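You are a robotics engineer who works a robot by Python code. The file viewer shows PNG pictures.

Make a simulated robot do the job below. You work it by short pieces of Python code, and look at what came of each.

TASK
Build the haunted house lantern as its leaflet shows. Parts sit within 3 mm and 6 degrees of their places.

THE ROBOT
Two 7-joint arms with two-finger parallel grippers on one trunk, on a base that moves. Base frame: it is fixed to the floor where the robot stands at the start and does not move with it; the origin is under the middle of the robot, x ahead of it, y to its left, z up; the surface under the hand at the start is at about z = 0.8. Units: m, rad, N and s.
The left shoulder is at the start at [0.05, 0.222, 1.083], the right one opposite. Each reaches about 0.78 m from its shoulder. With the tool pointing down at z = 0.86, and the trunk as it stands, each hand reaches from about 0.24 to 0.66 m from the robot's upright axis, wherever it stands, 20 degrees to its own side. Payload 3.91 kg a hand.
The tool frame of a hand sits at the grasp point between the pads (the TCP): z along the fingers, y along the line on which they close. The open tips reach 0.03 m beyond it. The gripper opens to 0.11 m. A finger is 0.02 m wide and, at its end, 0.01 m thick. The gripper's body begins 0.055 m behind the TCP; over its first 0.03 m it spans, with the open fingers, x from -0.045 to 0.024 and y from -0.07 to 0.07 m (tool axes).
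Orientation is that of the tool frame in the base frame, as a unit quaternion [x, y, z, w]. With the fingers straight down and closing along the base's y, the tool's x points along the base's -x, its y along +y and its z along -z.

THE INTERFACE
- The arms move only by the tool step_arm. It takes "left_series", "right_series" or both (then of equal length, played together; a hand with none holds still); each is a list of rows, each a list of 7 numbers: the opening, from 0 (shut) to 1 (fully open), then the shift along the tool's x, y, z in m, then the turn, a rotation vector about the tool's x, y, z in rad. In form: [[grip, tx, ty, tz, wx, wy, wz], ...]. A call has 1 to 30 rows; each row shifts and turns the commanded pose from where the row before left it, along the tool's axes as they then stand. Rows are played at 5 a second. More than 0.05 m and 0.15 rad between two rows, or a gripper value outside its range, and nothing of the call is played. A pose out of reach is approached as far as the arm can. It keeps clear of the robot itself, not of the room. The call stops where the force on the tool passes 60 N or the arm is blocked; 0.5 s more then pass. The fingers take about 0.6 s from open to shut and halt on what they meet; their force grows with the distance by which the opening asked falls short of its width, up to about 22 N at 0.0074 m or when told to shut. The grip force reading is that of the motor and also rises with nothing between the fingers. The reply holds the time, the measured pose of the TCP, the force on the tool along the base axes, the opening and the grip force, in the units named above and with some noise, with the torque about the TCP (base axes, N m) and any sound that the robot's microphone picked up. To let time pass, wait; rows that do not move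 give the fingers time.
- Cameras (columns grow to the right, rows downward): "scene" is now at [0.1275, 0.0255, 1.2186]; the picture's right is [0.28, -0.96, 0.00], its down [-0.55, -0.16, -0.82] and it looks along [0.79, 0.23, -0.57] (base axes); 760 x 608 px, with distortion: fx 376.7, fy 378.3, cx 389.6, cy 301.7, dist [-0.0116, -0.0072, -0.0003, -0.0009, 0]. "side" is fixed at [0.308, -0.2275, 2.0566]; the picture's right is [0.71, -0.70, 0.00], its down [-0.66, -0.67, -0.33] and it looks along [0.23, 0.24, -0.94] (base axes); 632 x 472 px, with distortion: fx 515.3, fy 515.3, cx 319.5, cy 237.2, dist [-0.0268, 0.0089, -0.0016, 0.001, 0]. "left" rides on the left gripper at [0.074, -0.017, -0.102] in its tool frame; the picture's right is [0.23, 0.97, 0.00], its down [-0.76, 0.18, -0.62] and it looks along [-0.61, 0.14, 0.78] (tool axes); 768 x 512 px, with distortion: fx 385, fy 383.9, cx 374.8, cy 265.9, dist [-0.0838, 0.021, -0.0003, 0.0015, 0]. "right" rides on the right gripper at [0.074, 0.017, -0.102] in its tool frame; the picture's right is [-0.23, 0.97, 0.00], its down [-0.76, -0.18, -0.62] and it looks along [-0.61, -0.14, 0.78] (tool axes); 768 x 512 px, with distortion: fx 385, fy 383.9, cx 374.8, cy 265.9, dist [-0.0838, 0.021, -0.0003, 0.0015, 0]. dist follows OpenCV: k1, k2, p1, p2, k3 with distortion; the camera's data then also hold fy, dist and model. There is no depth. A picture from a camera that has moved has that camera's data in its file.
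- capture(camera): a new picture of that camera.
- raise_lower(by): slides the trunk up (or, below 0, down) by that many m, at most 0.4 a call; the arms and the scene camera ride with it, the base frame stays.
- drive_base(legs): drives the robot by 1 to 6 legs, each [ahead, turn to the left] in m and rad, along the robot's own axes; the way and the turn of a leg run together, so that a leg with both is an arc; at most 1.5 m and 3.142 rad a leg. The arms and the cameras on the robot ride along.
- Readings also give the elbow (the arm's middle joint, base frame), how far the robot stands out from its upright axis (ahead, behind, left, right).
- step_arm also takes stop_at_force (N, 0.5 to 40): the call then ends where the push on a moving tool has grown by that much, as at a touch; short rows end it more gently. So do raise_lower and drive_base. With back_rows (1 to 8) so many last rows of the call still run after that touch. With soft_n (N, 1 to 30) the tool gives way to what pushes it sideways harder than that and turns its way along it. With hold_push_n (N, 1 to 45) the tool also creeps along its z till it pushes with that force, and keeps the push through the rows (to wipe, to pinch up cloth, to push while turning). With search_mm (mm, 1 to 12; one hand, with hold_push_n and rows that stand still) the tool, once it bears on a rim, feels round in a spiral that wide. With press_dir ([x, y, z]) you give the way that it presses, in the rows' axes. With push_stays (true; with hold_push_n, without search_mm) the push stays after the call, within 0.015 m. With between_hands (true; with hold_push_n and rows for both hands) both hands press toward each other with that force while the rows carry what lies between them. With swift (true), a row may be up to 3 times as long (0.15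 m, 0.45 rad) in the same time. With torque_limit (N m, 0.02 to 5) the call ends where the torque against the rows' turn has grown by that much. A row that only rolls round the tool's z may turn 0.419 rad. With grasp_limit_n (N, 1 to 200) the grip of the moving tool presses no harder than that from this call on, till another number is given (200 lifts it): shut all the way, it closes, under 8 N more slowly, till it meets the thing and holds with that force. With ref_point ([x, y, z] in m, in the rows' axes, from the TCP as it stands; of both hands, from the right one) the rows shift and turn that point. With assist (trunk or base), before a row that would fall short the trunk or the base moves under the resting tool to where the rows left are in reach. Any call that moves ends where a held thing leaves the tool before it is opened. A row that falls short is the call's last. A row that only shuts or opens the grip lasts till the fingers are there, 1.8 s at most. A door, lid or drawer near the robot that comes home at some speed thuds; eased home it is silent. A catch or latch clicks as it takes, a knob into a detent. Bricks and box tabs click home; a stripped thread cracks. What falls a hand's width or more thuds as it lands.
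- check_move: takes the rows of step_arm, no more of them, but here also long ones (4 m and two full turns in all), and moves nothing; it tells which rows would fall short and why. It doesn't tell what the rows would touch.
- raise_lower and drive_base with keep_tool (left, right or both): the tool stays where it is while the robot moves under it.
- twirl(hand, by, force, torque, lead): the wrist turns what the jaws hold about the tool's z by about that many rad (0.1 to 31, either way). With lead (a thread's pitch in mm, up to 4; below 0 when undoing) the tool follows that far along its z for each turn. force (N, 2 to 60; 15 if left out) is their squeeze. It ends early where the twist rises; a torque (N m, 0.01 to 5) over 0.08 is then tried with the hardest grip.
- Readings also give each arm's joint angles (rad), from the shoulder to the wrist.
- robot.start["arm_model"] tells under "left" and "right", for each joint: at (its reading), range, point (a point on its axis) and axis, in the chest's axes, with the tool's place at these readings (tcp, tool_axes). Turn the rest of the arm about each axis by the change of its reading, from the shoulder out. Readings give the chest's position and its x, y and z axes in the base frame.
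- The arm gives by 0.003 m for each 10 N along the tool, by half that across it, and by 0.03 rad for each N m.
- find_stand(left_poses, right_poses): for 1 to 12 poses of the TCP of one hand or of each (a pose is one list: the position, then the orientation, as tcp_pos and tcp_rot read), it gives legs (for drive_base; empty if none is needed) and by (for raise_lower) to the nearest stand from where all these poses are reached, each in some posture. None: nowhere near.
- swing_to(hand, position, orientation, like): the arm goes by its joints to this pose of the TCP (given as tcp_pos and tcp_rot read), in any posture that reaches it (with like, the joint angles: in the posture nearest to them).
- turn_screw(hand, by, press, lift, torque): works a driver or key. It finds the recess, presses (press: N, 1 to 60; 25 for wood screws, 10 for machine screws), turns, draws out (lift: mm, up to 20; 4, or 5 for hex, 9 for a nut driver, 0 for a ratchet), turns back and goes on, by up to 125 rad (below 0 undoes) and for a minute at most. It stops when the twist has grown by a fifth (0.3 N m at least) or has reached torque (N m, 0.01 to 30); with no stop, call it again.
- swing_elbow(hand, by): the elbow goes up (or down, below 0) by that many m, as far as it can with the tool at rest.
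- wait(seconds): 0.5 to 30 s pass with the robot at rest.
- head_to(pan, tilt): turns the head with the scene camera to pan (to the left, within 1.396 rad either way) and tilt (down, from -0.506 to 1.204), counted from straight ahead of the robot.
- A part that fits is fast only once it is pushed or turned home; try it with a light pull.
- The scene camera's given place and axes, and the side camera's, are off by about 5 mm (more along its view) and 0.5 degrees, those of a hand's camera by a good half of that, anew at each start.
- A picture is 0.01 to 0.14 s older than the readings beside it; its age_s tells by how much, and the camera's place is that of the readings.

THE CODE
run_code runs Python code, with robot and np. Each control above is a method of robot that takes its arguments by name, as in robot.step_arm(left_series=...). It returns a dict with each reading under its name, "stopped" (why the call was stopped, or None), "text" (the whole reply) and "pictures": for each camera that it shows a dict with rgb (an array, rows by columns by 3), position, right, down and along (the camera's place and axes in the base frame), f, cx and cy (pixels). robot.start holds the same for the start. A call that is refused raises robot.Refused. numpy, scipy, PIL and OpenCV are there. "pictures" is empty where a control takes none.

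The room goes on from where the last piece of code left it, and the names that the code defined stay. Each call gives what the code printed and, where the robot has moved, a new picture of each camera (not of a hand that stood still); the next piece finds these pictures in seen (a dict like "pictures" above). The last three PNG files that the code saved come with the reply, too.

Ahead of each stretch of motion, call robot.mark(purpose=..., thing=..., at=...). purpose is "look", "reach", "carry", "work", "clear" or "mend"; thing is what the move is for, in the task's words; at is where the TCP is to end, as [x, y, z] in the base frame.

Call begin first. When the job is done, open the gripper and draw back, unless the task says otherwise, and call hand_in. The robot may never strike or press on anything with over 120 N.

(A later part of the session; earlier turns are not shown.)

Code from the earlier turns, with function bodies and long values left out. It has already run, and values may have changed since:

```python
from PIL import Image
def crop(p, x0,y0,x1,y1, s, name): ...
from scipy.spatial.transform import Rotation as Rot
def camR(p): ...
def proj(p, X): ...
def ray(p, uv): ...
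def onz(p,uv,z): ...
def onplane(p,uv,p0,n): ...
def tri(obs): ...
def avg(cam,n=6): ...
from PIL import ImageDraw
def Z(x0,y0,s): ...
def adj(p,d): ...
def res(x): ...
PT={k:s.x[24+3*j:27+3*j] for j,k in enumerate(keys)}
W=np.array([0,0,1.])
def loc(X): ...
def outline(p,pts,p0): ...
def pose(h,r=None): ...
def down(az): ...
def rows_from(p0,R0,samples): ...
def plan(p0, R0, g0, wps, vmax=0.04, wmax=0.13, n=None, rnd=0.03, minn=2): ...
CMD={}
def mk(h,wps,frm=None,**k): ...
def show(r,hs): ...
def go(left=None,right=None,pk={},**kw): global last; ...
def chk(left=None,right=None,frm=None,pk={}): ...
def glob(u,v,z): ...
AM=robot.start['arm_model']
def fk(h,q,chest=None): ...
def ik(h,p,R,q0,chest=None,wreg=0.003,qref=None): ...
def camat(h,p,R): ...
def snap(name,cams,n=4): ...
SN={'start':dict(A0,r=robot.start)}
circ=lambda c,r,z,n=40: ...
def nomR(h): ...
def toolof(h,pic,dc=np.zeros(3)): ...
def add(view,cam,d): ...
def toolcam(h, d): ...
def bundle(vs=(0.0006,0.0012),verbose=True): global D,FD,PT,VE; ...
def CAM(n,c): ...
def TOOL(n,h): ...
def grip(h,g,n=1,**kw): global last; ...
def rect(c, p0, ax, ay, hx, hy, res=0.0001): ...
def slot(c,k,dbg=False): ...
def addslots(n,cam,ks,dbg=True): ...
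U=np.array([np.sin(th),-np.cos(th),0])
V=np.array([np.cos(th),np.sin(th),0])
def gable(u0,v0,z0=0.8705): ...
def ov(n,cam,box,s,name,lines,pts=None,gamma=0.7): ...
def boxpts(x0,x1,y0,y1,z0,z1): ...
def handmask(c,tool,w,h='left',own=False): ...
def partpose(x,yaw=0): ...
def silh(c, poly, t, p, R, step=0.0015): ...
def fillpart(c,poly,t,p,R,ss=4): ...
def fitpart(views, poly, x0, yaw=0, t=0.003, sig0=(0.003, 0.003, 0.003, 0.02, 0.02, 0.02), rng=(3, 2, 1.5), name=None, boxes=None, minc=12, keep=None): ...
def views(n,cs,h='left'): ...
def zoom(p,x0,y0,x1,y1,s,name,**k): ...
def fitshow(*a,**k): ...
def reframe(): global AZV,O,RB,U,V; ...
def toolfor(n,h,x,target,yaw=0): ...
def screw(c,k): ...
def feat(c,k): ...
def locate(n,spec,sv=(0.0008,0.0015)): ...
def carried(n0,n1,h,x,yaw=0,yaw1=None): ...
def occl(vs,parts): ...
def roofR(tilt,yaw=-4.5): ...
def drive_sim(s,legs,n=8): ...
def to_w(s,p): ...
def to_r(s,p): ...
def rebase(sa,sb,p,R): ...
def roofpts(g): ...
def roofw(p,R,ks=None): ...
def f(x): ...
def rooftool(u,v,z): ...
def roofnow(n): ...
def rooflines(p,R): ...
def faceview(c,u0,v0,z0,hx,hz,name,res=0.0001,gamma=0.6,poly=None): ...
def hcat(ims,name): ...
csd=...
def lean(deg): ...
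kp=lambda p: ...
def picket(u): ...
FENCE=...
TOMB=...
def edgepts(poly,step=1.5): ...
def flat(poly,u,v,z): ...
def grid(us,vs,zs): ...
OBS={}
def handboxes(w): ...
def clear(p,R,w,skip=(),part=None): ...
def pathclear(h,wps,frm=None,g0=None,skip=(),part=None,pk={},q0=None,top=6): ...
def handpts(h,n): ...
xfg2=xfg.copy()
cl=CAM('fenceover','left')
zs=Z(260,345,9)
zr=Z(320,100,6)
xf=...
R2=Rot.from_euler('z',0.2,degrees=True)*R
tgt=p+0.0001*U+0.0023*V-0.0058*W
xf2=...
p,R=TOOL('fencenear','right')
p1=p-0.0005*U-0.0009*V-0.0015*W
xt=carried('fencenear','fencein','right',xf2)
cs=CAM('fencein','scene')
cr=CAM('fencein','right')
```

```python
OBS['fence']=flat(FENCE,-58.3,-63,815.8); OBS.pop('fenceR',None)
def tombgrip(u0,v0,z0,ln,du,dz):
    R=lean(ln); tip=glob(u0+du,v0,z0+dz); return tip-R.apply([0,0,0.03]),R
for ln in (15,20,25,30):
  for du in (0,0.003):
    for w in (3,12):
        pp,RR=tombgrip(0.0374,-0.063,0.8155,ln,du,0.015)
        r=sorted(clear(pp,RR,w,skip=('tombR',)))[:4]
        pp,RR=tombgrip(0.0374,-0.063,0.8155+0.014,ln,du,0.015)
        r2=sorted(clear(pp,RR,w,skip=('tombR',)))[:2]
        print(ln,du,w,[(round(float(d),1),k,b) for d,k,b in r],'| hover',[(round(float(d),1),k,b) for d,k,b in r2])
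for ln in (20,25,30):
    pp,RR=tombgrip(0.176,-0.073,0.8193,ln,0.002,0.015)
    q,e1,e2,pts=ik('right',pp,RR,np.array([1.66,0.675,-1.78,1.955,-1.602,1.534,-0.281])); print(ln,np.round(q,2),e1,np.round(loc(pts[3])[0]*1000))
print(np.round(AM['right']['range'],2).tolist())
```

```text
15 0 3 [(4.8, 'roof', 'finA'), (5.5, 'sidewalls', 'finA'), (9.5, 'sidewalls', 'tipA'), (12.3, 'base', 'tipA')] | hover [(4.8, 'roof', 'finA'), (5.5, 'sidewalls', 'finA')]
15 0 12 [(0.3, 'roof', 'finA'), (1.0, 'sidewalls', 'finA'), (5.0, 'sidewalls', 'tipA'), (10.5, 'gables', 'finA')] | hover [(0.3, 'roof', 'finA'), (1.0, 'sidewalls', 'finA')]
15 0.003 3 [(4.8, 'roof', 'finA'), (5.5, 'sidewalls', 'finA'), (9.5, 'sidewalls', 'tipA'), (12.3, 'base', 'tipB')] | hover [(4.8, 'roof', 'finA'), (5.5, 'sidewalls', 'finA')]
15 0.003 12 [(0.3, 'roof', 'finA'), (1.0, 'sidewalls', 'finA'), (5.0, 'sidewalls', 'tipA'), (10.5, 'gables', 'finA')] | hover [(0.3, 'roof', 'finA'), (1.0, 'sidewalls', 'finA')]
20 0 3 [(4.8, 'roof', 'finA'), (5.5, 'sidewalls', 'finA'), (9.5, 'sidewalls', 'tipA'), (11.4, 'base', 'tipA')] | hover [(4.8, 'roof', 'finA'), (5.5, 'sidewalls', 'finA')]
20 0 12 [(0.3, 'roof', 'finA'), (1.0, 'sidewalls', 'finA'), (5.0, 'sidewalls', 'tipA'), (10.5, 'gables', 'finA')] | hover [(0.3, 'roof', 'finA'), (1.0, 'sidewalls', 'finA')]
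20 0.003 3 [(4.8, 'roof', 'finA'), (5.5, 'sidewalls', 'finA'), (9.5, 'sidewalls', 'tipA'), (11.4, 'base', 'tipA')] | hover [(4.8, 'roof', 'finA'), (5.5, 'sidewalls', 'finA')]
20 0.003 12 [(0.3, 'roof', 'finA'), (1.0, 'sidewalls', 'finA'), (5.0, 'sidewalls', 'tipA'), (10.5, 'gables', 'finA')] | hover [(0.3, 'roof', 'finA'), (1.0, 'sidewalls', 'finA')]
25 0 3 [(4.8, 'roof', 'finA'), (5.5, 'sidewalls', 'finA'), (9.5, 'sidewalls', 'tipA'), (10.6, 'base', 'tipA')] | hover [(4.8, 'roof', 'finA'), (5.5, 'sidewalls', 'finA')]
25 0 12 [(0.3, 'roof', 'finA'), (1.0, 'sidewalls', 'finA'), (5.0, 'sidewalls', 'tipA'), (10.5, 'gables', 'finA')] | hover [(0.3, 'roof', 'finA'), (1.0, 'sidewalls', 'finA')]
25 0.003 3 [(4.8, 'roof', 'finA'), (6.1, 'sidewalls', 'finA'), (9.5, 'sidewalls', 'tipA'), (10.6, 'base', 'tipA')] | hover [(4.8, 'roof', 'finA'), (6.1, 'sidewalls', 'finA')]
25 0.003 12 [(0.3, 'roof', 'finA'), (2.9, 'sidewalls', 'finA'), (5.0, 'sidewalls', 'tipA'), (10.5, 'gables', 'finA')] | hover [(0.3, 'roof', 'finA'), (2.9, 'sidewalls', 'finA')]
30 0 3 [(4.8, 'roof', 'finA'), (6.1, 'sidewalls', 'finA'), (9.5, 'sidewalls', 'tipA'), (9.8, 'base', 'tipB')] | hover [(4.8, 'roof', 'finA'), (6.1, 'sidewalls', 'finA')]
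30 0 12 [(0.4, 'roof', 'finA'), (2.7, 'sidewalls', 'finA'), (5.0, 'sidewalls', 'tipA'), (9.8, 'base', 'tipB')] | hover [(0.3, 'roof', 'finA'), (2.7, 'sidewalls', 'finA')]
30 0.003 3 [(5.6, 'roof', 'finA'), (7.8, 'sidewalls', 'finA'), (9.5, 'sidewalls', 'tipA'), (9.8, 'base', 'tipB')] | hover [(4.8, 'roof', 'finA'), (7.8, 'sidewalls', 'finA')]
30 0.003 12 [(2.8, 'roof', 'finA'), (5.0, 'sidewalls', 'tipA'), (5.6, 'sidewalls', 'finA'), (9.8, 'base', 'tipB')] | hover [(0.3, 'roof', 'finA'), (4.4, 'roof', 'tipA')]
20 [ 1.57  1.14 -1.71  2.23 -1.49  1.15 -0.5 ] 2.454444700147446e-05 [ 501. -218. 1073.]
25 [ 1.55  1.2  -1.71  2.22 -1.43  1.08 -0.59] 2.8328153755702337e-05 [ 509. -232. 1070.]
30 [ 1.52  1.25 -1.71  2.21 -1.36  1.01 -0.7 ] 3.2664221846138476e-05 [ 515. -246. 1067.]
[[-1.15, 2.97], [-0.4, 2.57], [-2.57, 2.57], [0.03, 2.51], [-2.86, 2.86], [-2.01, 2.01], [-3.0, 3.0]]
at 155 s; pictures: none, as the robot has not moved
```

```python
for ln in (33,36,40):
  for du,dz in ((0,0.014),(0.002,0.014),(0.003,0.013)):
    for w in (3,11):
        pp,RR=tombgrip(0.0374,-0.063,0.8155,ln,du,dz)
        r=sorted(clear(pp,RR,w,skip=('tombR',)))[:4]
        pp,RR=tombgrip(0.0374,-0.063,0.8155+0.014,ln,du,dz)
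        r2=sorted(clear(pp,RR,w,skip=('tombR',)))[:2]
        print(ln,du,dz,w,[(round(float(d),1),k,b) for d,k,b in r],'| hover',[(round(float(d),1),k,b) for d,k,b in r2])
RM=lean(36)
gt,_=tombgrip(0.176,-0.073,0.8193,36,0.001,0.014)
zt=RM.apply([0,0,1])
p,R=TOOL('fencein','right'); CMD['right']=(p,R)
wps=[(p+0.034*W-0.003*U,R,0.14),(glob(-0.05,-0.112,0.90),lean(-5),0.16),(glob(0.07,-0.115,0.915),lean(12),0.18),(glob(0.20,-0.078,0.915),lean(32),0.19),(gt-0.032*zt+0.008*W,RM,0.19),(gt,RM,0.18)]
q=pathclear('right',wps,g0=0.14,pk=dict(vmax=0.025,rnd=0.015),top=12)
chk(right=wps)
```

```text
33 0 0.014 3 [(5.7, 'roof', 'finA'), (6.9, 'sidewalls', 'finA'), (8.3, 'base', 'tipB'), (8.3, 'base', 'tipA')] | hover [(4.8, 'roof', 'finA'), (6.9, 'sidewalls', 'finA')]
33 0 0.014 11 [(3.2, 'roof', 'finA'), (4.4, 'sidewalls', 'finA'), (5.5, 'sidewalls', 'tipA'), (8.3, 'base', 'tipB')] | hover [(0.8, 'roof', 'finA'), (4.4, 'sidewalls', 'finA')]
33 0.002 0.014 3 [(6.7, 'roof', 'finA'), (8.3, 'sidewalls', 'finA'), (8.3, 'base', 'tipA'), (8.3, 'base', 'tipB')] | hover [(4.8, 'roof', 'finA'), (8.3, 'sidewalls', 'finA')]
33 0.002 0.014 11 [(4.8, 'roof', 'finA'), (5.5, 'sidewalls', 'tipA'), (6.4, 'sidewalls', 'finA'), (8.3, 'base', 'tipB')] | hover [(0.8, 'roof', 'finA'), (5.1, 'roof', 'tipA')]
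33 0.003 0.013 3 [(7.3, 'base', 'tipB'), (7.3, 'base', 'tipA'), (7.8, 'roof', 'finA'), (9.1, 'sidewalls', 'finA')] | hover [(4.8, 'roof', 'finA'), (9.0, 'roof', 'tipA')]
33 0.003 0.013 11 [(5.5, 'sidewalls', 'tipA'), (6.2, 'roof', 'finA'), (7.3, 'base', 'tipB'), (7.3, 'base', 'tipA')] | hover [(0.8, 'roof', 'finA'), (5.2, 'roof', 'tipA')]
36 0 0.014 3 [(7.2, 'roof', 'finA'), (7.8, 'base', 'tipA'), (7.8, 'base', 'tipB'), (8.0, 'sidewalls', 'finA')] | hover [(4.8, 'roof', 'finA'), (8.0, 'sidewalls', 'finA')]
36 0 0.014 11 [(5.4, 'roof', 'finA'), (5.5, 'sidewalls', 'tipA'), (6.0, 'sidewalls', 'finA'), (7.8, 'base', 'tipA')] | hover [(0.8, 'roof', 'finA'), (5.3, 'roof', 'tipA')]
36 0.002 0.014 3 [(7.8, 'base', 'tipA'), (7.8, 'base', 'tipB'), (8.5, 'roof', 'finA'), (9.5, 'sidewalls', 'tipA')] | hover [(4.8, 'roof', 'finA'), (8.9, 'roof', 'tipA')]
36 0.002 0.014 11 [(5.5, 'sidewalls', 'tipA'), (7.0, 'roof', 'finA'), (7.8, 'base', 'tipA'), (7.8, 'base', 'tipB')] | hover [(0.8, 'roof', 'finA'), (4.9, 'roof', 'tipA')]
36 0.003 0.013 3 [(6.9, 'base', 'tipA'), (6.9, 'base', 'tipB'), (9.5, 'sidewalls', 'tipA'), (9.7, 'roof', 'finA')] | hover [(4.8, 'roof', 'finA'), (9.1, 'roof', 'tipA')]
36 0.003 0.013 11 [(5.5, 'sidewalls', 'tipA'), (6.9, 'base', 'tipA'), (6.9, 'base', 'tipB'), (8.4, 'roof', 'finA')] | hover [(0.8, 'roof', 'finA'), (5.3, 'roof', 'tipA')]
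40 0 0.014 3 [(7.3, 'base', 'tipB'), (7.3, 'base', 'tipA'), (9.5, 'sidewalls', 'tipA'), (9.6, 'roof', 'finA')] | hover [(4.8, 'roof', 'finA'), (9.0, 'roof', 'tipA')]
40 0 0.014 11 [(5.5, 'sidewalls', 'tipA'), (7.3, 'base', 'tipB'), (7.3, 'base', 'tipA'), (8.2, 'sidewalls', 'finA')] | hover [(0.8, 'roof', 'finA'), (5.1, 'roof', 'tipA')]
40 0.002 0.014 3 [(7.3, 'base', 'tipA'), (7.3, 'base', 'tipB'), (9.5, 'sidewalls', 'tipA'), (11.0, 'roof', 'finA')] | hover [(4.9, 'roof', 'finA'), (9.1, 'roof', 'tipA')]
40 0.002 0.014 11 [(5.5, 'sidewalls', 'tipA'), (7.3, 'base', 'tipA'), (7.3, 'base', 'tipB'), (9.9, 'roof', 'finA')] | hover [(1.2, 'roof', 'finA'), (5.4, 'roof', 'tipA')]
40 0.003 0.013 3 [(6.3, 'base', 'tipA'), (6.3, 'base', 'tipB'), (9.5, 'sidewalls', 'tipA'), (12.3, 'roof', 'finA')] | hover [(5.3, 'roof', 'finA'), (9.5, 'sidewalls', 'tipA')]
40 0.003 0.013 11 [(5.5, 'sidewalls', 'tipA'), (6.3, 'base', 'tipB'), (6.3, 'base', 'tipA'), (11.1, 'sidewalls', 'finA')] | hover [(2.4, 'roof', 'finA'), (5.5, 'sidewalls', 'tipA')]
[(np.float64(5.6), 'fence', 'tipA', 2), (np.float64(6.4), 'fence', 'tipB', 1), (np.float64(7.3), 'lefthand', 'cam', 4), (np.float64(7.8), 'rack', 'tipA', 39), (np.float64(7.8), 'rack', 'tipB', 39), (np.float64(8.4), 'tombR', 'tipB', 39), (np.float64(8.4), 'tombR', 'tipA', 39), (np.float64(10.6), 'roof', 'finA', 1), (np.float64(11.6), 'roof', 'tipA', 3), (np.float64(12.8), 'fence', 'finA', 0), (np.float64(13.1), 'fence', 'finB', 0), (np.float64(13.2), 'tombR', 'finB', 39)] arm axis-bat 98 q [ 1.37  1.3  -1.59  2.19 -1.29  0.96 -0.83] elbow [ 520. -261. 1056.]
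right 12 every row is in reach
at 155 s; pictures: scene, side
```

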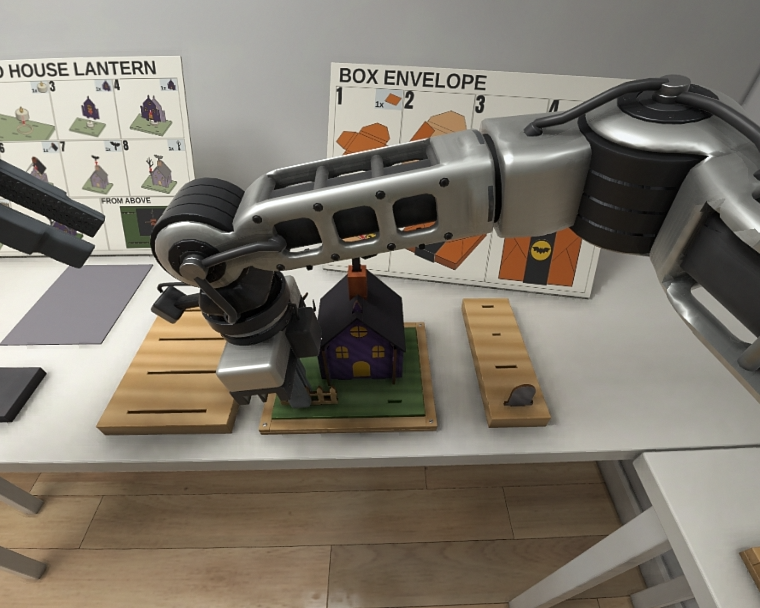

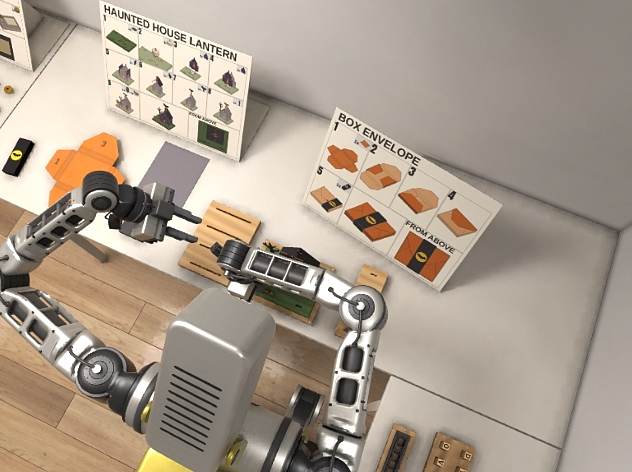

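```python
E=np.array([glob(0.52,-0.261,z) for z in (0.8,1.056)]+[glob(0.60,-0.261,0.8),glob(0.52,-0.34,0.8),glob(0.60,-0.34,0.8)])
print(np.round(E,3))
print(np.round(proj(csd,E)))
print(list(SN.keys()))
for n in SN:
    for c in SN[n]:
        if c in('left','right','scene'):
            cc=CAM(n,c); d=(E-cc['position'])@cc['along']
            if (d>0.05).all():
                uv=proj(cc,E); H,Wd=cc['rgb'].shape[:2]
                ok=((uv[:,0]>0)&(uv[:,0]<Wd)&(uv[:,1]>0)&(uv[:,1]<H))
                if ok[0]: print(n,c,np.round(uv[:3]).tolist())
```

```text
[[ 0.454 -0.535  0.8  ]
 [ 0.454 -0.535  1.056]
 [ 0.483 -0.609  0.8  ]
 [ 0.381 -0.564  0.8  ]
 [ 0.41  -0.638  0.8  ]]
[[457. 471.]
 [495. 484.]
 [491. 486.]
 [446. 506.]
 [480. 522.]]
['start', 'overlight', 'atlight', 'overring', 'lightdown', 'lightdown2', 'overback', 'atback', 'gripback', 'backover', 'backlow', 'backin', 'backin2', 'overfront', 'gripfront', 'frontover', 'frontin', 'overs2', 'grips2', 's2over', 's2mouth', 's2in', 'overs1', 'grips1', 's1over', 's1mouth', 's1in', 'lookright', 'parked', 'roofstand', 'overroof', 'atroof', 'griproof', 'roofback', 'standF', 'roofover', 'rooflow', 'roofon', 'overbat', 'gripbat', 'batover', 'batnear', 'batin', 'batfree', 'overtree', 'attree', 'griptree', 'treeover', 'treenear', 'treein', 'treefree', 'atfence', 'gripfence', 'fenceover', 'fencenear', 'fencein']
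overring left [[86.0, 487.0], [-199.0, 955.0], [101.0, 509.0]]
overback left [[102.0, 470.0], [-5.0, 672.0], [112.0, 487.0]]
backover left [[87.0, 449.0], [-113.0, 774.0], [101.0, 473.0]]
backlow left [[80.0, 461.0], [-163.0, 833.0], [94.0, 484.0]]
backin left [[76.0, 469.0], [-188.0, 870.0], [91.0, 491.0]]
backin2 left [[76.0, 469.0], [-189.0, 872.0], [91.0, 492.0]]
overfront left [[117.0, 503.0], [3.0, 741.0], [126.0, 518.0]]
frontover left [[126.0, 464.0], [-36.0, 786.0], [136.0, 486.0]]
frontin left [[121.0, 475.0], [-69.0, 838.0], [132.0, 497.0]]
lookright scene [[410.0, 330.0], [416.0, 196.0], [421.0, 308.0]]
parked left [[278.0, 203.0], [256.0, 311.0], [283.0, 213.0]]
parked scene [[410.0, 332.0], [416.0, 198.0], [421.0, 310.0]]
roofstand left [[14.0, 128.0], [-32.0, 261.0], [22.0, 142.0]]
roofstand scene [[745.0, 521.0], [902.0, 343.0], [763.0, 481.0]]
overroof scene [[749.0, 516.0], [909.0, 334.0], [767.0, 477.0]]
atroof scene [[749.0, 517.0], [910.0, 335.0], [767.0, 477.0]]
roofback right [[609.0, 418.0], [805.0, 708.0], [671.0, 414.0]]
roofback scene [[747.0, 519.0], [906.0, 340.0], [765.0, 479.0]]
standF left [[133.0, 160.0], [98.0, 285.0], [138.0, 173.0]]
standF right [[593.0, 283.0], [837.0, 512.0], [668.0, 266.0]]
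roofover left [[133.0, 160.0], [98.0, 285.0], [138.0, 173.0]]
rooflow left [[133.0, 160.0], [98.0, 285.0], [138.0, 173.0]]
roofon left [[133.0, 160.0], [98.0, 285.0], [138.0, 173.0]]
overbat left [[133.0, 160.0], [98.0, 285.0], [138.0, 173.0]]
overbat right [[206.0, 471.0], [75.0, 866.0], [236.0, 496.0]]
gripbat right [[198.0, 493.0], [22.0, 998.0], [230.0, 517.0]]
batover left [[133.0, 160.0], [98.0, 285.0], [138.0, 173.0]]
batover right [[295.0, 434.0], [267.0, 622.0], [311.0, 455.0]]
batnear right [[295.0, 441.0], [267.0, 634.0], [311.0, 461.0]]
batin right [[294.0, 448.0], [264.0, 646.0], [309.0, 467.0]]
batfree right [[294.0, 448.0], [264.0, 648.0], [309.0, 468.0]]
overtree left [[133.0, 160.0], [98.0, 285.0], [138.0, 173.0]]
overtree right [[193.0, 388.0], [126.0, 621.0], [221.0, 410.0]]
attree right [[178.0, 432.0], [93.0, 726.0], [210.0, 452.0]]
griptree right [[178.0, 430.0], [93.0, 721.0], [210.0, 450.0]]
treeover left [[133.0, 160.0], [98.0, 285.0], [138.0, 173.0]]
treeover right [[289.0, 471.0], [272.0, 665.0], [306.0, 482.0]]
treenear left [[133.0, 160.0], [98.0, 285.0], [138.0, 173.0]]
treenear right [[290.0, 475.0], [273.0, 672.0], [306.0, 486.0]]
treein left [[133.0, 160.0], [98.0, 285.0], [138.0, 173.0]]
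treein right [[289.0, 481.0], [271.0, 682.0], [305.0, 492.0]]
treefree right [[290.0, 481.0], [272.0, 681.0], [306.0, 491.0]]
atfence left [[133.0, 160.0], [98.0, 285.0], [137.0, 173.0]]
atfence right [[242.0, 455.0], [179.0, 799.0], [270.0, 473.0]]
gripfence right [[252.0, 451.0], [198.0, 782.0], [279.0, 469.0]]
fenceover left [[134.0, 160.0], [98.0, 285.0], [138.0, 173.0]]
fenceover right [[339.0, 483.0], [336.0, 697.0], [352.0, 493.0]]
fencenear right [[334.0, 488.0], [329.0, 706.0], [347.0, 498.0]]
fencein right [[335.0, 494.0], [330.0, 716.0], [348.0, 503.0]]
at 155 s; pictures: none, as the robot has not moved
```

```python
c=CAM('lookright','scene'); im=Image.fromarray(np.clip(c['rgb'],0,255).astype(np.uint8)); d=ImageDraw.Draw(im)
for x,y in proj(c,E): d.ellipse([x-3,y-3,x+3,y+3],outline=(255,0,0))
im.save('/tmp/a.png')
```

```text
at 155 s; pictures: a.png
```

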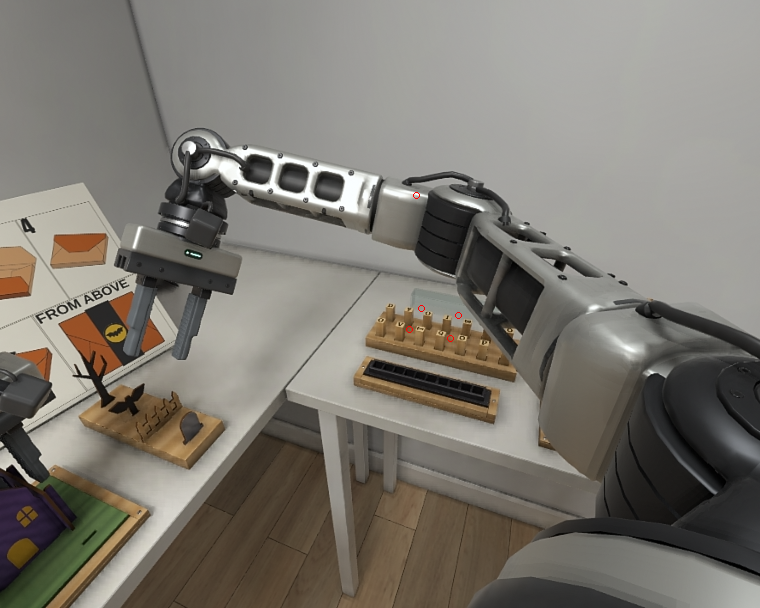

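```python
p,R=TOOL('fencein','right'); CMD['right']=(p,R)
gt,_=tombgrip(0.176,-0.0728,0.8193,36,0.002,0.0145)
wps=[(p+0.036*W,lean(-6),0.15),(glob(-0.05,-0.112,0.902),lean(-3),0.16),(glob(0.07,-0.115,0.915),lean(13),0.18),(glob(0.20,-0.078,0.912),lean(32),0.19),(gt-0.030*zt+0.008*W,RM,0.19),(gt,RM,0.18)]
q=pathclear('right',wps,g0=0.15,pk=dict(vmax=0.022,rnd=0.012),top=12)
robot.mark(purpose='clear',thing='fence',at=wps[0][0].tolist())
grip('right',0.15)
snap('fencefree',['right','scene'])
zoom(CAM('fencefree','right'),300,100,470,320,4,'/tmp/b.png',gamma=0.6,step=20)
```

```text
[(np.float64(6.4), 'fence', 'tipA', 0), (np.float64(7.0), 'fence', 'tipB', 0), (np.float64(8.1), 'lefthand', 'cam', 3), (np.float64(8.2), 'tombR', 'tipB', 39), (np.float64(8.3), 'rack', 'tipA', 39), (np.float64(8.3), 'rack', 'tipB', 39), (np.float64(8.6), 'tombR', 'tipA', 39), (np.float64(9.1), 'roof', 'finA', 1), (np.float64(9.2), 'roof', 'tipA', 3), (np.float64(13.1), 'gables', 'finA', 1), (np.float64(13.2), 'fence', 'finA', 0), (np.float64(13.6), 'fence', 'finB', 0)] arm axis-bat 98 q [ 1.37  1.3  -1.59  2.18 -1.28  0.96 -0.83] elbow [ 521. -262. 1056.]
right pos [0.4239 0.0859 0.8557] loc [-69.4 -63.7 855.7] az 111.67 z [ 0.0531 -0.1349 -0.9894] w 0.0165 gf 0.1 F [1.3, 0.6, -0.4] [-0.02, 0.0, -0.05] T [0.0, 0.0, 0.02] q [1.648, -0.101, -1.752, 1.508, -1.477, 1.534, 0.037]
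t 155.9 stopped None chest [0.1261, -0.1261, 1.0756] ["right joints allow a turn about the tool's z of: [2.967, -2.967]"]
right cam in tool [ 0.0747  0.017  -0.1003] [-0.6077 -0.1427  0.7812] fk-reading [0.0003 0.0012 0.0003]
at 156 s; pictures: scene, right, side, b.png
```

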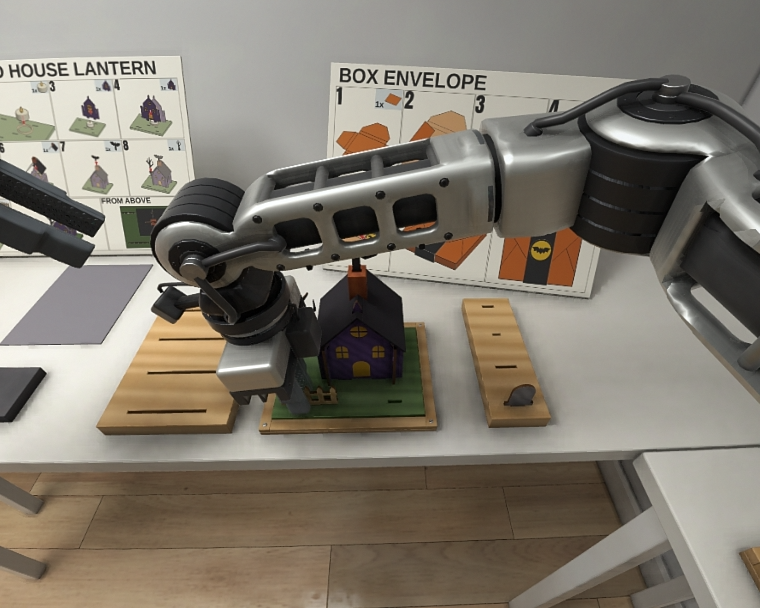

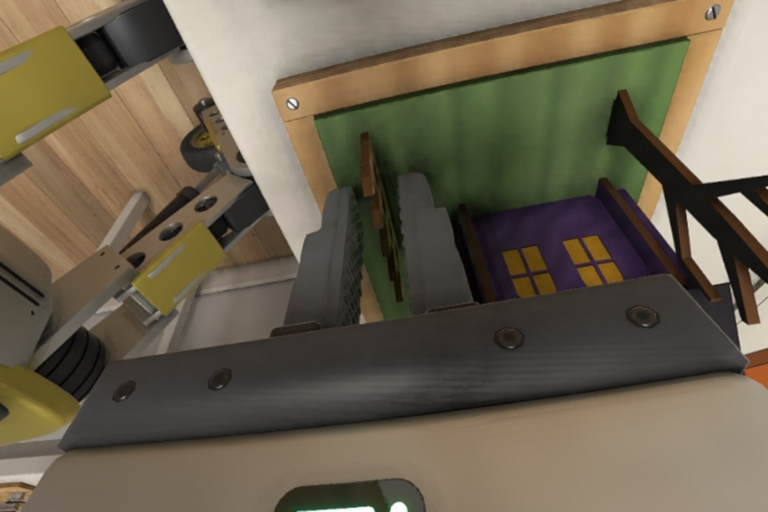

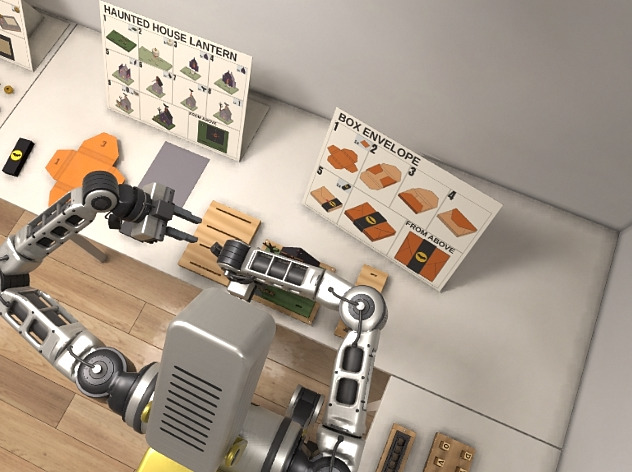

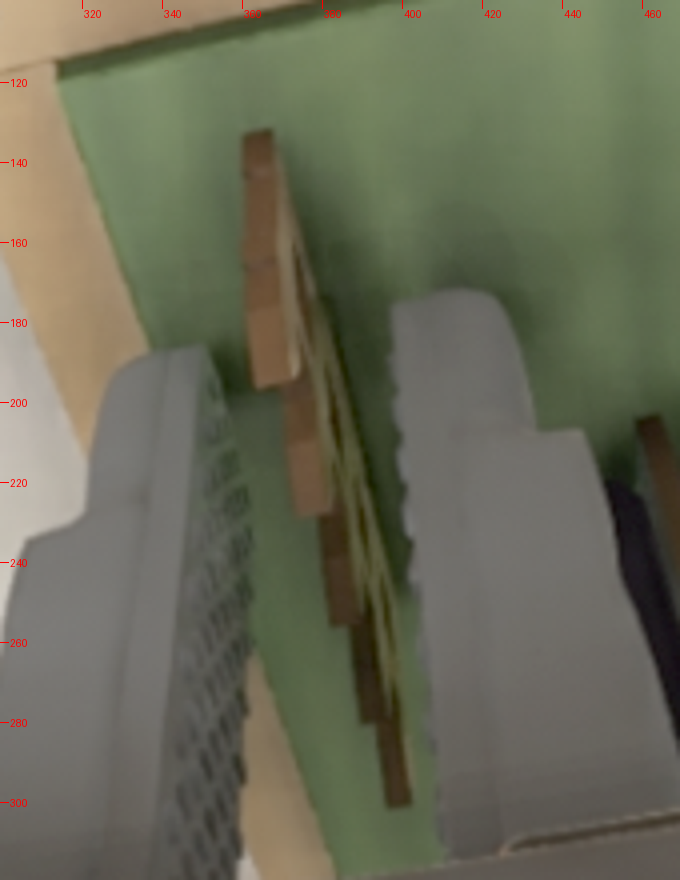

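```python
CMD['right']=TOOL('fencein','right')
robot.mark(purpose='reach',thing='tombstone',at=gt.tolist())
go(right=wps,pk=dict(vmax=0.022,rnd=0.012))
snap('attomb',['right','scene'])
locate('attomb',{'scene':['tomb','sNL','sNR']})
print(np.round(loc(TOOL('attomb','right')[0])[0]*1000,2),np.round(loc(gt)[0]*1000,2),(RM.inv()*TOOL('attomb','right')[1]).as_rotvec()*57.3)
xto=fitshow(views('attomb',['right'],'right'),TOMB,np.r_[0.176,-0.0728,0.8194,0,0,0],keep=kp,sig0=(0.003,0.003,0.002,0.01,0.005,0.01),rng=(6,3,2,1),name='/tmp/a.png')
zoom(CAM('attomb','right'),300,90,470,290,4.5,'/tmp/b.png',gamma=0.7,step=20)
zoom(CAM('attomb','scene'),480,350,580,430,9,'/tmp/c.png',gamma=0.7,step=20)
```

```text
right pos [ 0.5115 -0.1648  0.8578] loc [196.  -73.2 857.8] az 111.54 z [-0.2151  0.5489 -0.8077] w 0.0203 gf 0.1 F [-0.7, 0.7, -0.1]  T [-0.02, 0.01, -0.01] q [1.351, 1.297, -1.6, 2.176, -1.297, 0.935, -0.843]
t 160.5 stopped None chest [0.126, -0.126, 1.0841] ["right joints allow a turn about the tool's z of: [3.84, -2.094]"]
right cam in tool [ 0.0728  0.0159 -0.1003] [-0.6064 -0.1413  0.7825] fk-reading [0.0006 0.0008 0.0001]
scene [-0.2 -0.5  0.1  0.7 -0.3  0. ] res {'tomb': 0.09, 'sNL': 0.06, 'sNR': 0.34}
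[195.87 -74.32 855.77] [195.63 -72.8  858.07] [ 0.027   0.1661 -0.1392]
  n 32 median 0.01 mad 0.12
fit mm [175.77 -74.63 821.19] deg [-0.04 -0.08  0.19]
at 161 s; pictures: scene, right, side, a.png, b.png, c.png
```

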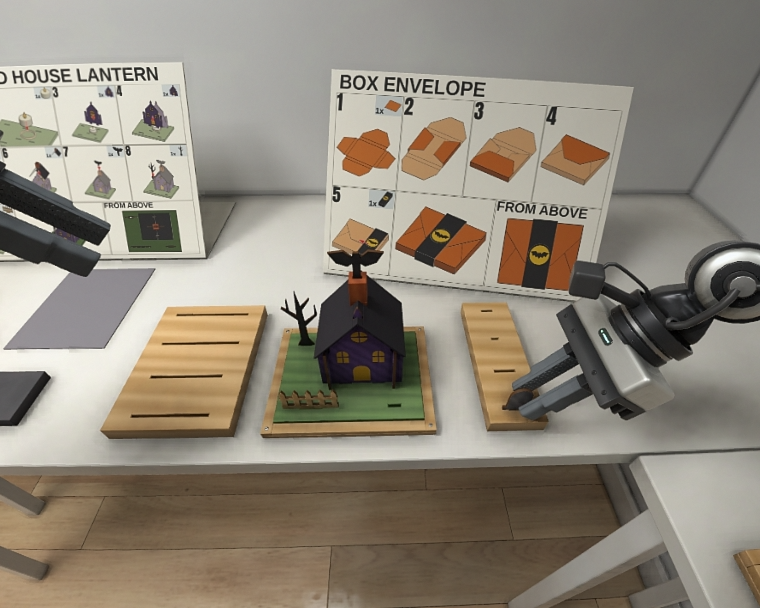

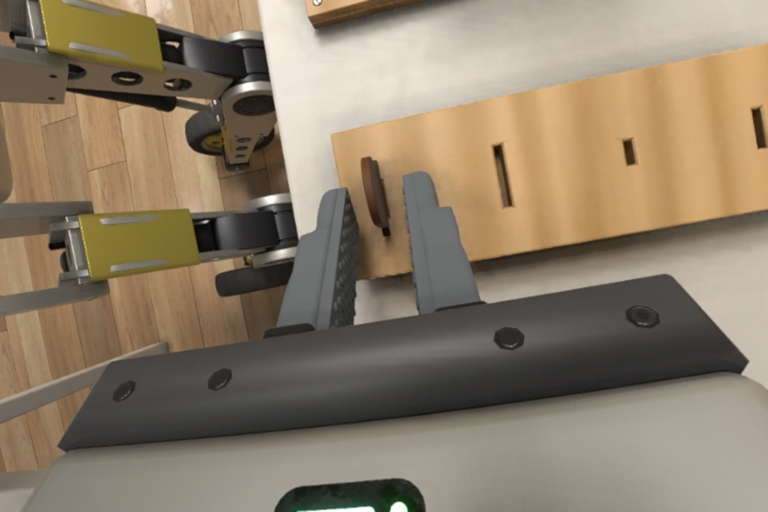

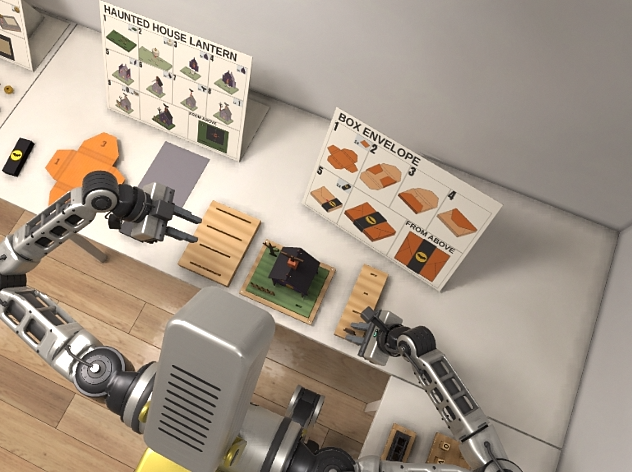

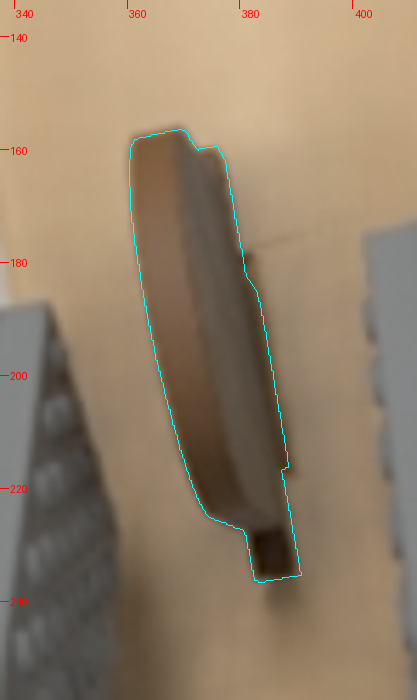

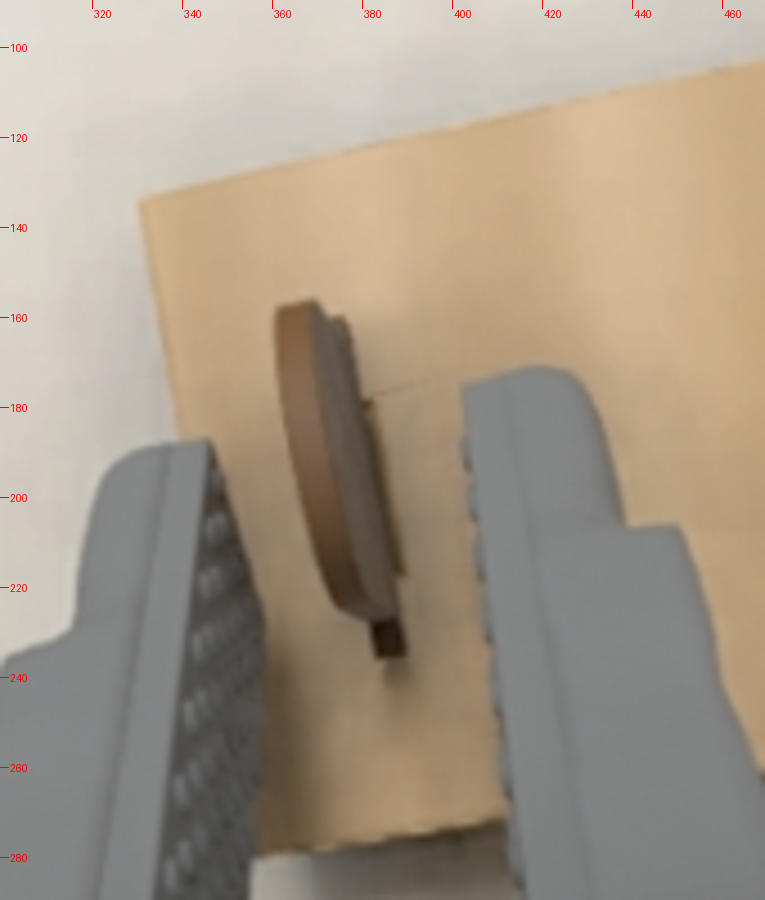

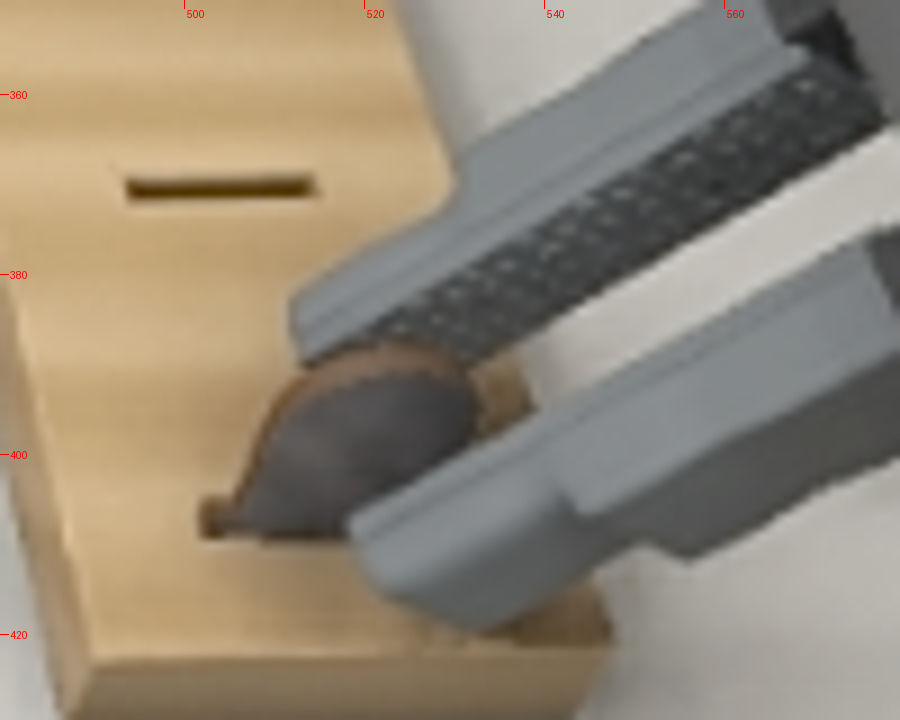

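```python
grip('right',0.0)
snap('griptomb',['right','scene'])
locate('griptomb',{'scene':['tomb','sNL','sNR']})
print(np.round(loc(TOOL('griptomb','right')[0])[0]*1000,2))
xtg=fitshow(views('griptomb',['right'],'right'),TOMB,xto,keep=kp,sig0=(0.002,0.002,0.001,0.01,0.005,0.01),rng=(3,2,1),name='/tmp/a.png')
zoom(CAM('griptomb','right'),300,90,470,290,4.5,'/tmp/b.png',gamma=0.7,step=20)
p,R=TOOL('griptomb','right'); CMD['right']=(p,R)
xtg2=np.r_[xtg[:3],0,0,np.radians(0.15)]
pt,Rt=toolfor('griptomb','right',xtg2,np.r_[0.0374,-0.063-0.004,0.8155+0.0145])
print(np.round(loc(pt)[0]*1000,1),(RM.inv()*Rt).as_rotvec()*57.3)
a,A=partpose(xtg2); e=flat(TOMB,0,0,0)/1000; partT=R.inv().apply(a+A.apply(e)-p)*1000
wps=[(p+0.028*W,R,0.0),(glob(0.12,-0.076,0.882),Rt,0.0),(glob(0.075,-0.072,0.872),Rt,0.0),(pt,Rt,0.0)]
q=pathclear('right',wps,skip=('tombR',),part=partT,pk=dict(vmax=0.02,rnd=0.012),top=12)
chk(right=wps)
```

```text
right pos [ 0.5112 -0.1648  0.8577] loc [195.9 -73.5 857.7] az 111.39 z [-0.2132  0.5507 -0.807 ] w 0.002 gf 22.1 F [0.2, 0.4, 0.3] [-0.6, 0.18, 0.09] T [-0.04, 0.04, 0.01] q [1.349, 1.297, -1.599, 2.178, -1.297, 0.935, -0.843]
t 161.1 stopped None chest [0.126, -0.126, 1.0841] ["right joints allow a turn about the tool's z of: [3.84, -2.094]"]
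right cam in tool [ 0.073   0.0161 -0.1002] [-0.6076 -0.1428  0.7813] fk-reading [-0.0001  0.001   0.    ]
scene [-0.2 -0.5  0.2  0.7 -0.3  0. ] res {'tomb': 0.08, 'sNL': 0.06, 'sNR': 0.29}
[195.8  -74.61 855.68]
  n 9 median -0.01 mad 0.04
fit mm [175.6  -74.64 821.17] deg [-0.18 -0.09  0.23]
[ 57.6 -67.  864.5] [-0.0139  0.1689 -0.001 ]
[(np.float64(8.2), 'rack', 'tipB', 0), (np.float64(8.2), 'rack', 'tipA', 0), (np.float64(8.9), 'roof', 'finA', 39), (np.float64(12.7), 'sidewalls', 'finA', 39), (np.float64(13.5), 'sidewalls', 'tipA', 39), (np.float64(13.5), 'roof', 'tipA', 39), (np.float64(18.6), 'base', 'tipB', 39), (np.float64(18.6), 'base', 'tipA', 39), (np.float64(19.0), 'gables', 'finA', 39), (np.float64(23.0), 'gables', 'tipA', 39), (np.float64(24.5), 'sidewalls', 'part', 39), (np.float64(26.2), 'roof', 'part', 37)] arm axis-bat 161 q [ 1.4   0.84 -1.62  2.16 -1.6   0.87 -0.29] elbow [ 445. -150. 1046.]
right 6 every row is in reach
at 161 s; pictures: scene, right, side, a.png, b.png
```

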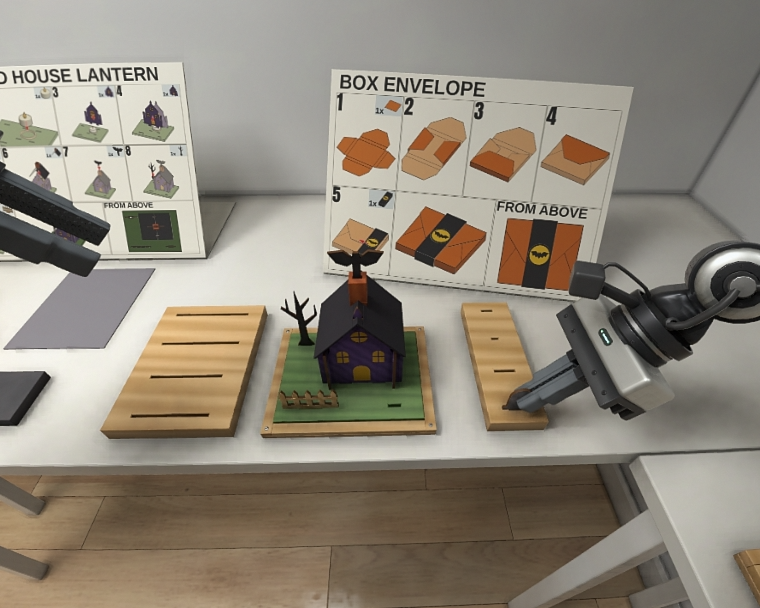

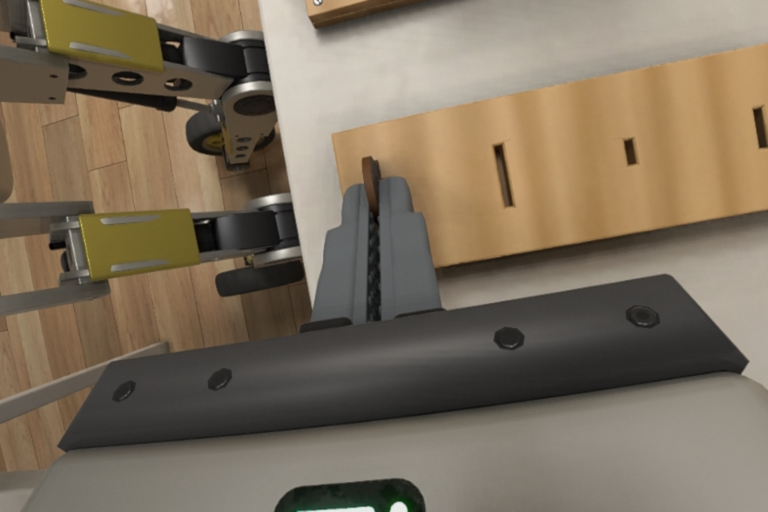

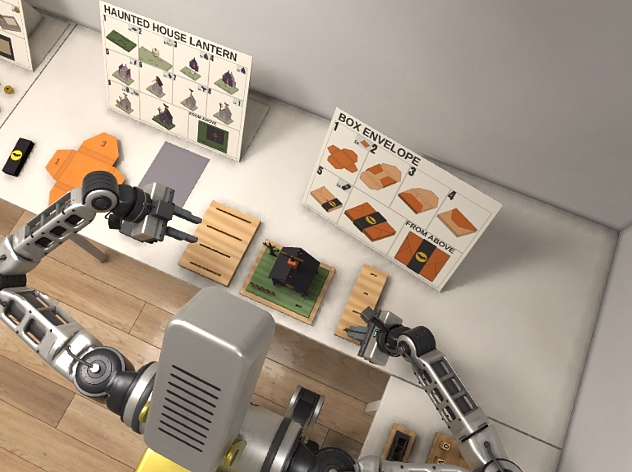

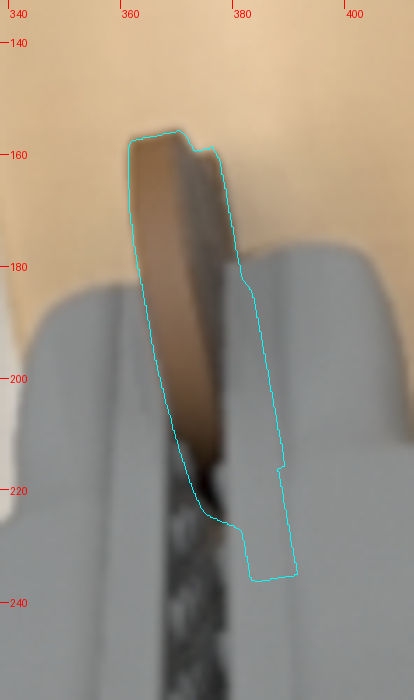

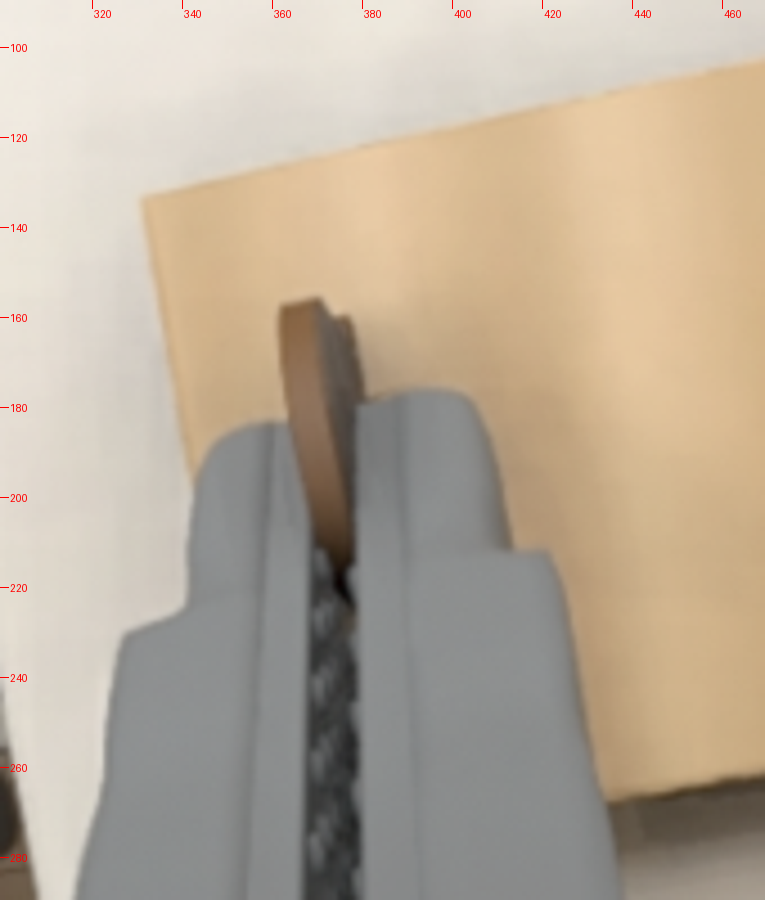

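```python
pt=pt+0.001*W
wps=[(p+0.028*W,R,0.0),(glob(0.12,-0.076,0.882),Rt,0.0),(glob(0.075,-0.071,0.872),Rt,0.0),(pt,Rt,0.0)]
robot.mark(purpose='carry',thing='tombstone',at=(pt-0.015*W+0.004*V).tolist())
go(right=wps,pk=dict(vmax=0.018,rnd=0.012))
snap('tombover',['left','right','scene'])
for c in ['left','right','scene']:
    cc=CAM('tombover',c)
    print(c,{k:np.round(proj(cc,PT[k][None])[0]).tolist() for k in ['tree','fence','tomb','sNL','sNR','sFL','sFR']})
cr=CAM('tombover','right'); cs=CAM('tombover','scene')
zoom(cr,320,120,480,290,5,'/tmp/b.png',gamma=0.6,step=20)
zoom(cs,360,345,460,430,9,'/tmp/a.png',gamma=0.6,step=10)
zoom(CAM('tombover','left'),235,30,345,150,7,'/tmp/c.png',gamma=0.6,step=10)
```

```text
right pos [ 0.468  -0.0331  0.8678] loc [ 57.5 -65.9 867.8] az 110.93 z [-0.2097  0.5507 -0.8079] w 0.002 gf 22.3 F [0.3, -0.3, -0.4]  T [0.0, -0.02, -0.02] q [1.424, 0.833, -1.628, 2.155, -1.583, 0.876, -0.276]
t 163.6 stopped None chest [0.1253, -0.1263, 1.0812] ["right joints allow a turn about the tool's z of: [3.316, -2.618]"]
left cam in tool [ 0.0737 -0.0163 -0.1017] [-0.6054  0.1412  0.7833] fk-reading [-0.0011 -0.0001 -0.0004]
right cam in tool [ 0.073   0.0176 -0.1013] [-0.607  -0.1441  0.7815] fk-reading [-0.0004  0.0011 -0.0002]
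left {'tree': [414.0, 45.0], 'fence': [309.0, 8.0], 'tomb': [282.0, 71.0], 'sNL': [299.0, -56.0], 'sNR': [254.0, 79.0], 'sFL': [460.0, 34.0], 'sFR': [367.0, 124.0]}
right {'tree': [547.0, -83.0], 'fence': [354.0, 4.0], 'tomb': [391.0, 201.0], 'sNL': [292.0, -68.0], 'sNR': [359.0, 293.0], 'sFL': [593.0, -158.0], 'sFR': [668.0, 238.0]}
scene {'tree': [306.0, 342.0], 'fence': [310.0, 405.0], 'tomb': [394.0, 403.0], 'sNL': [265.0, 426.0], 'sNR': [430.0, 423.0], 'sFL': [287.0, 329.0], 'sFR': [419.0, 327.0]}
at 164 s; pictures: scene, right, side, b.png, a.png, c.png
```

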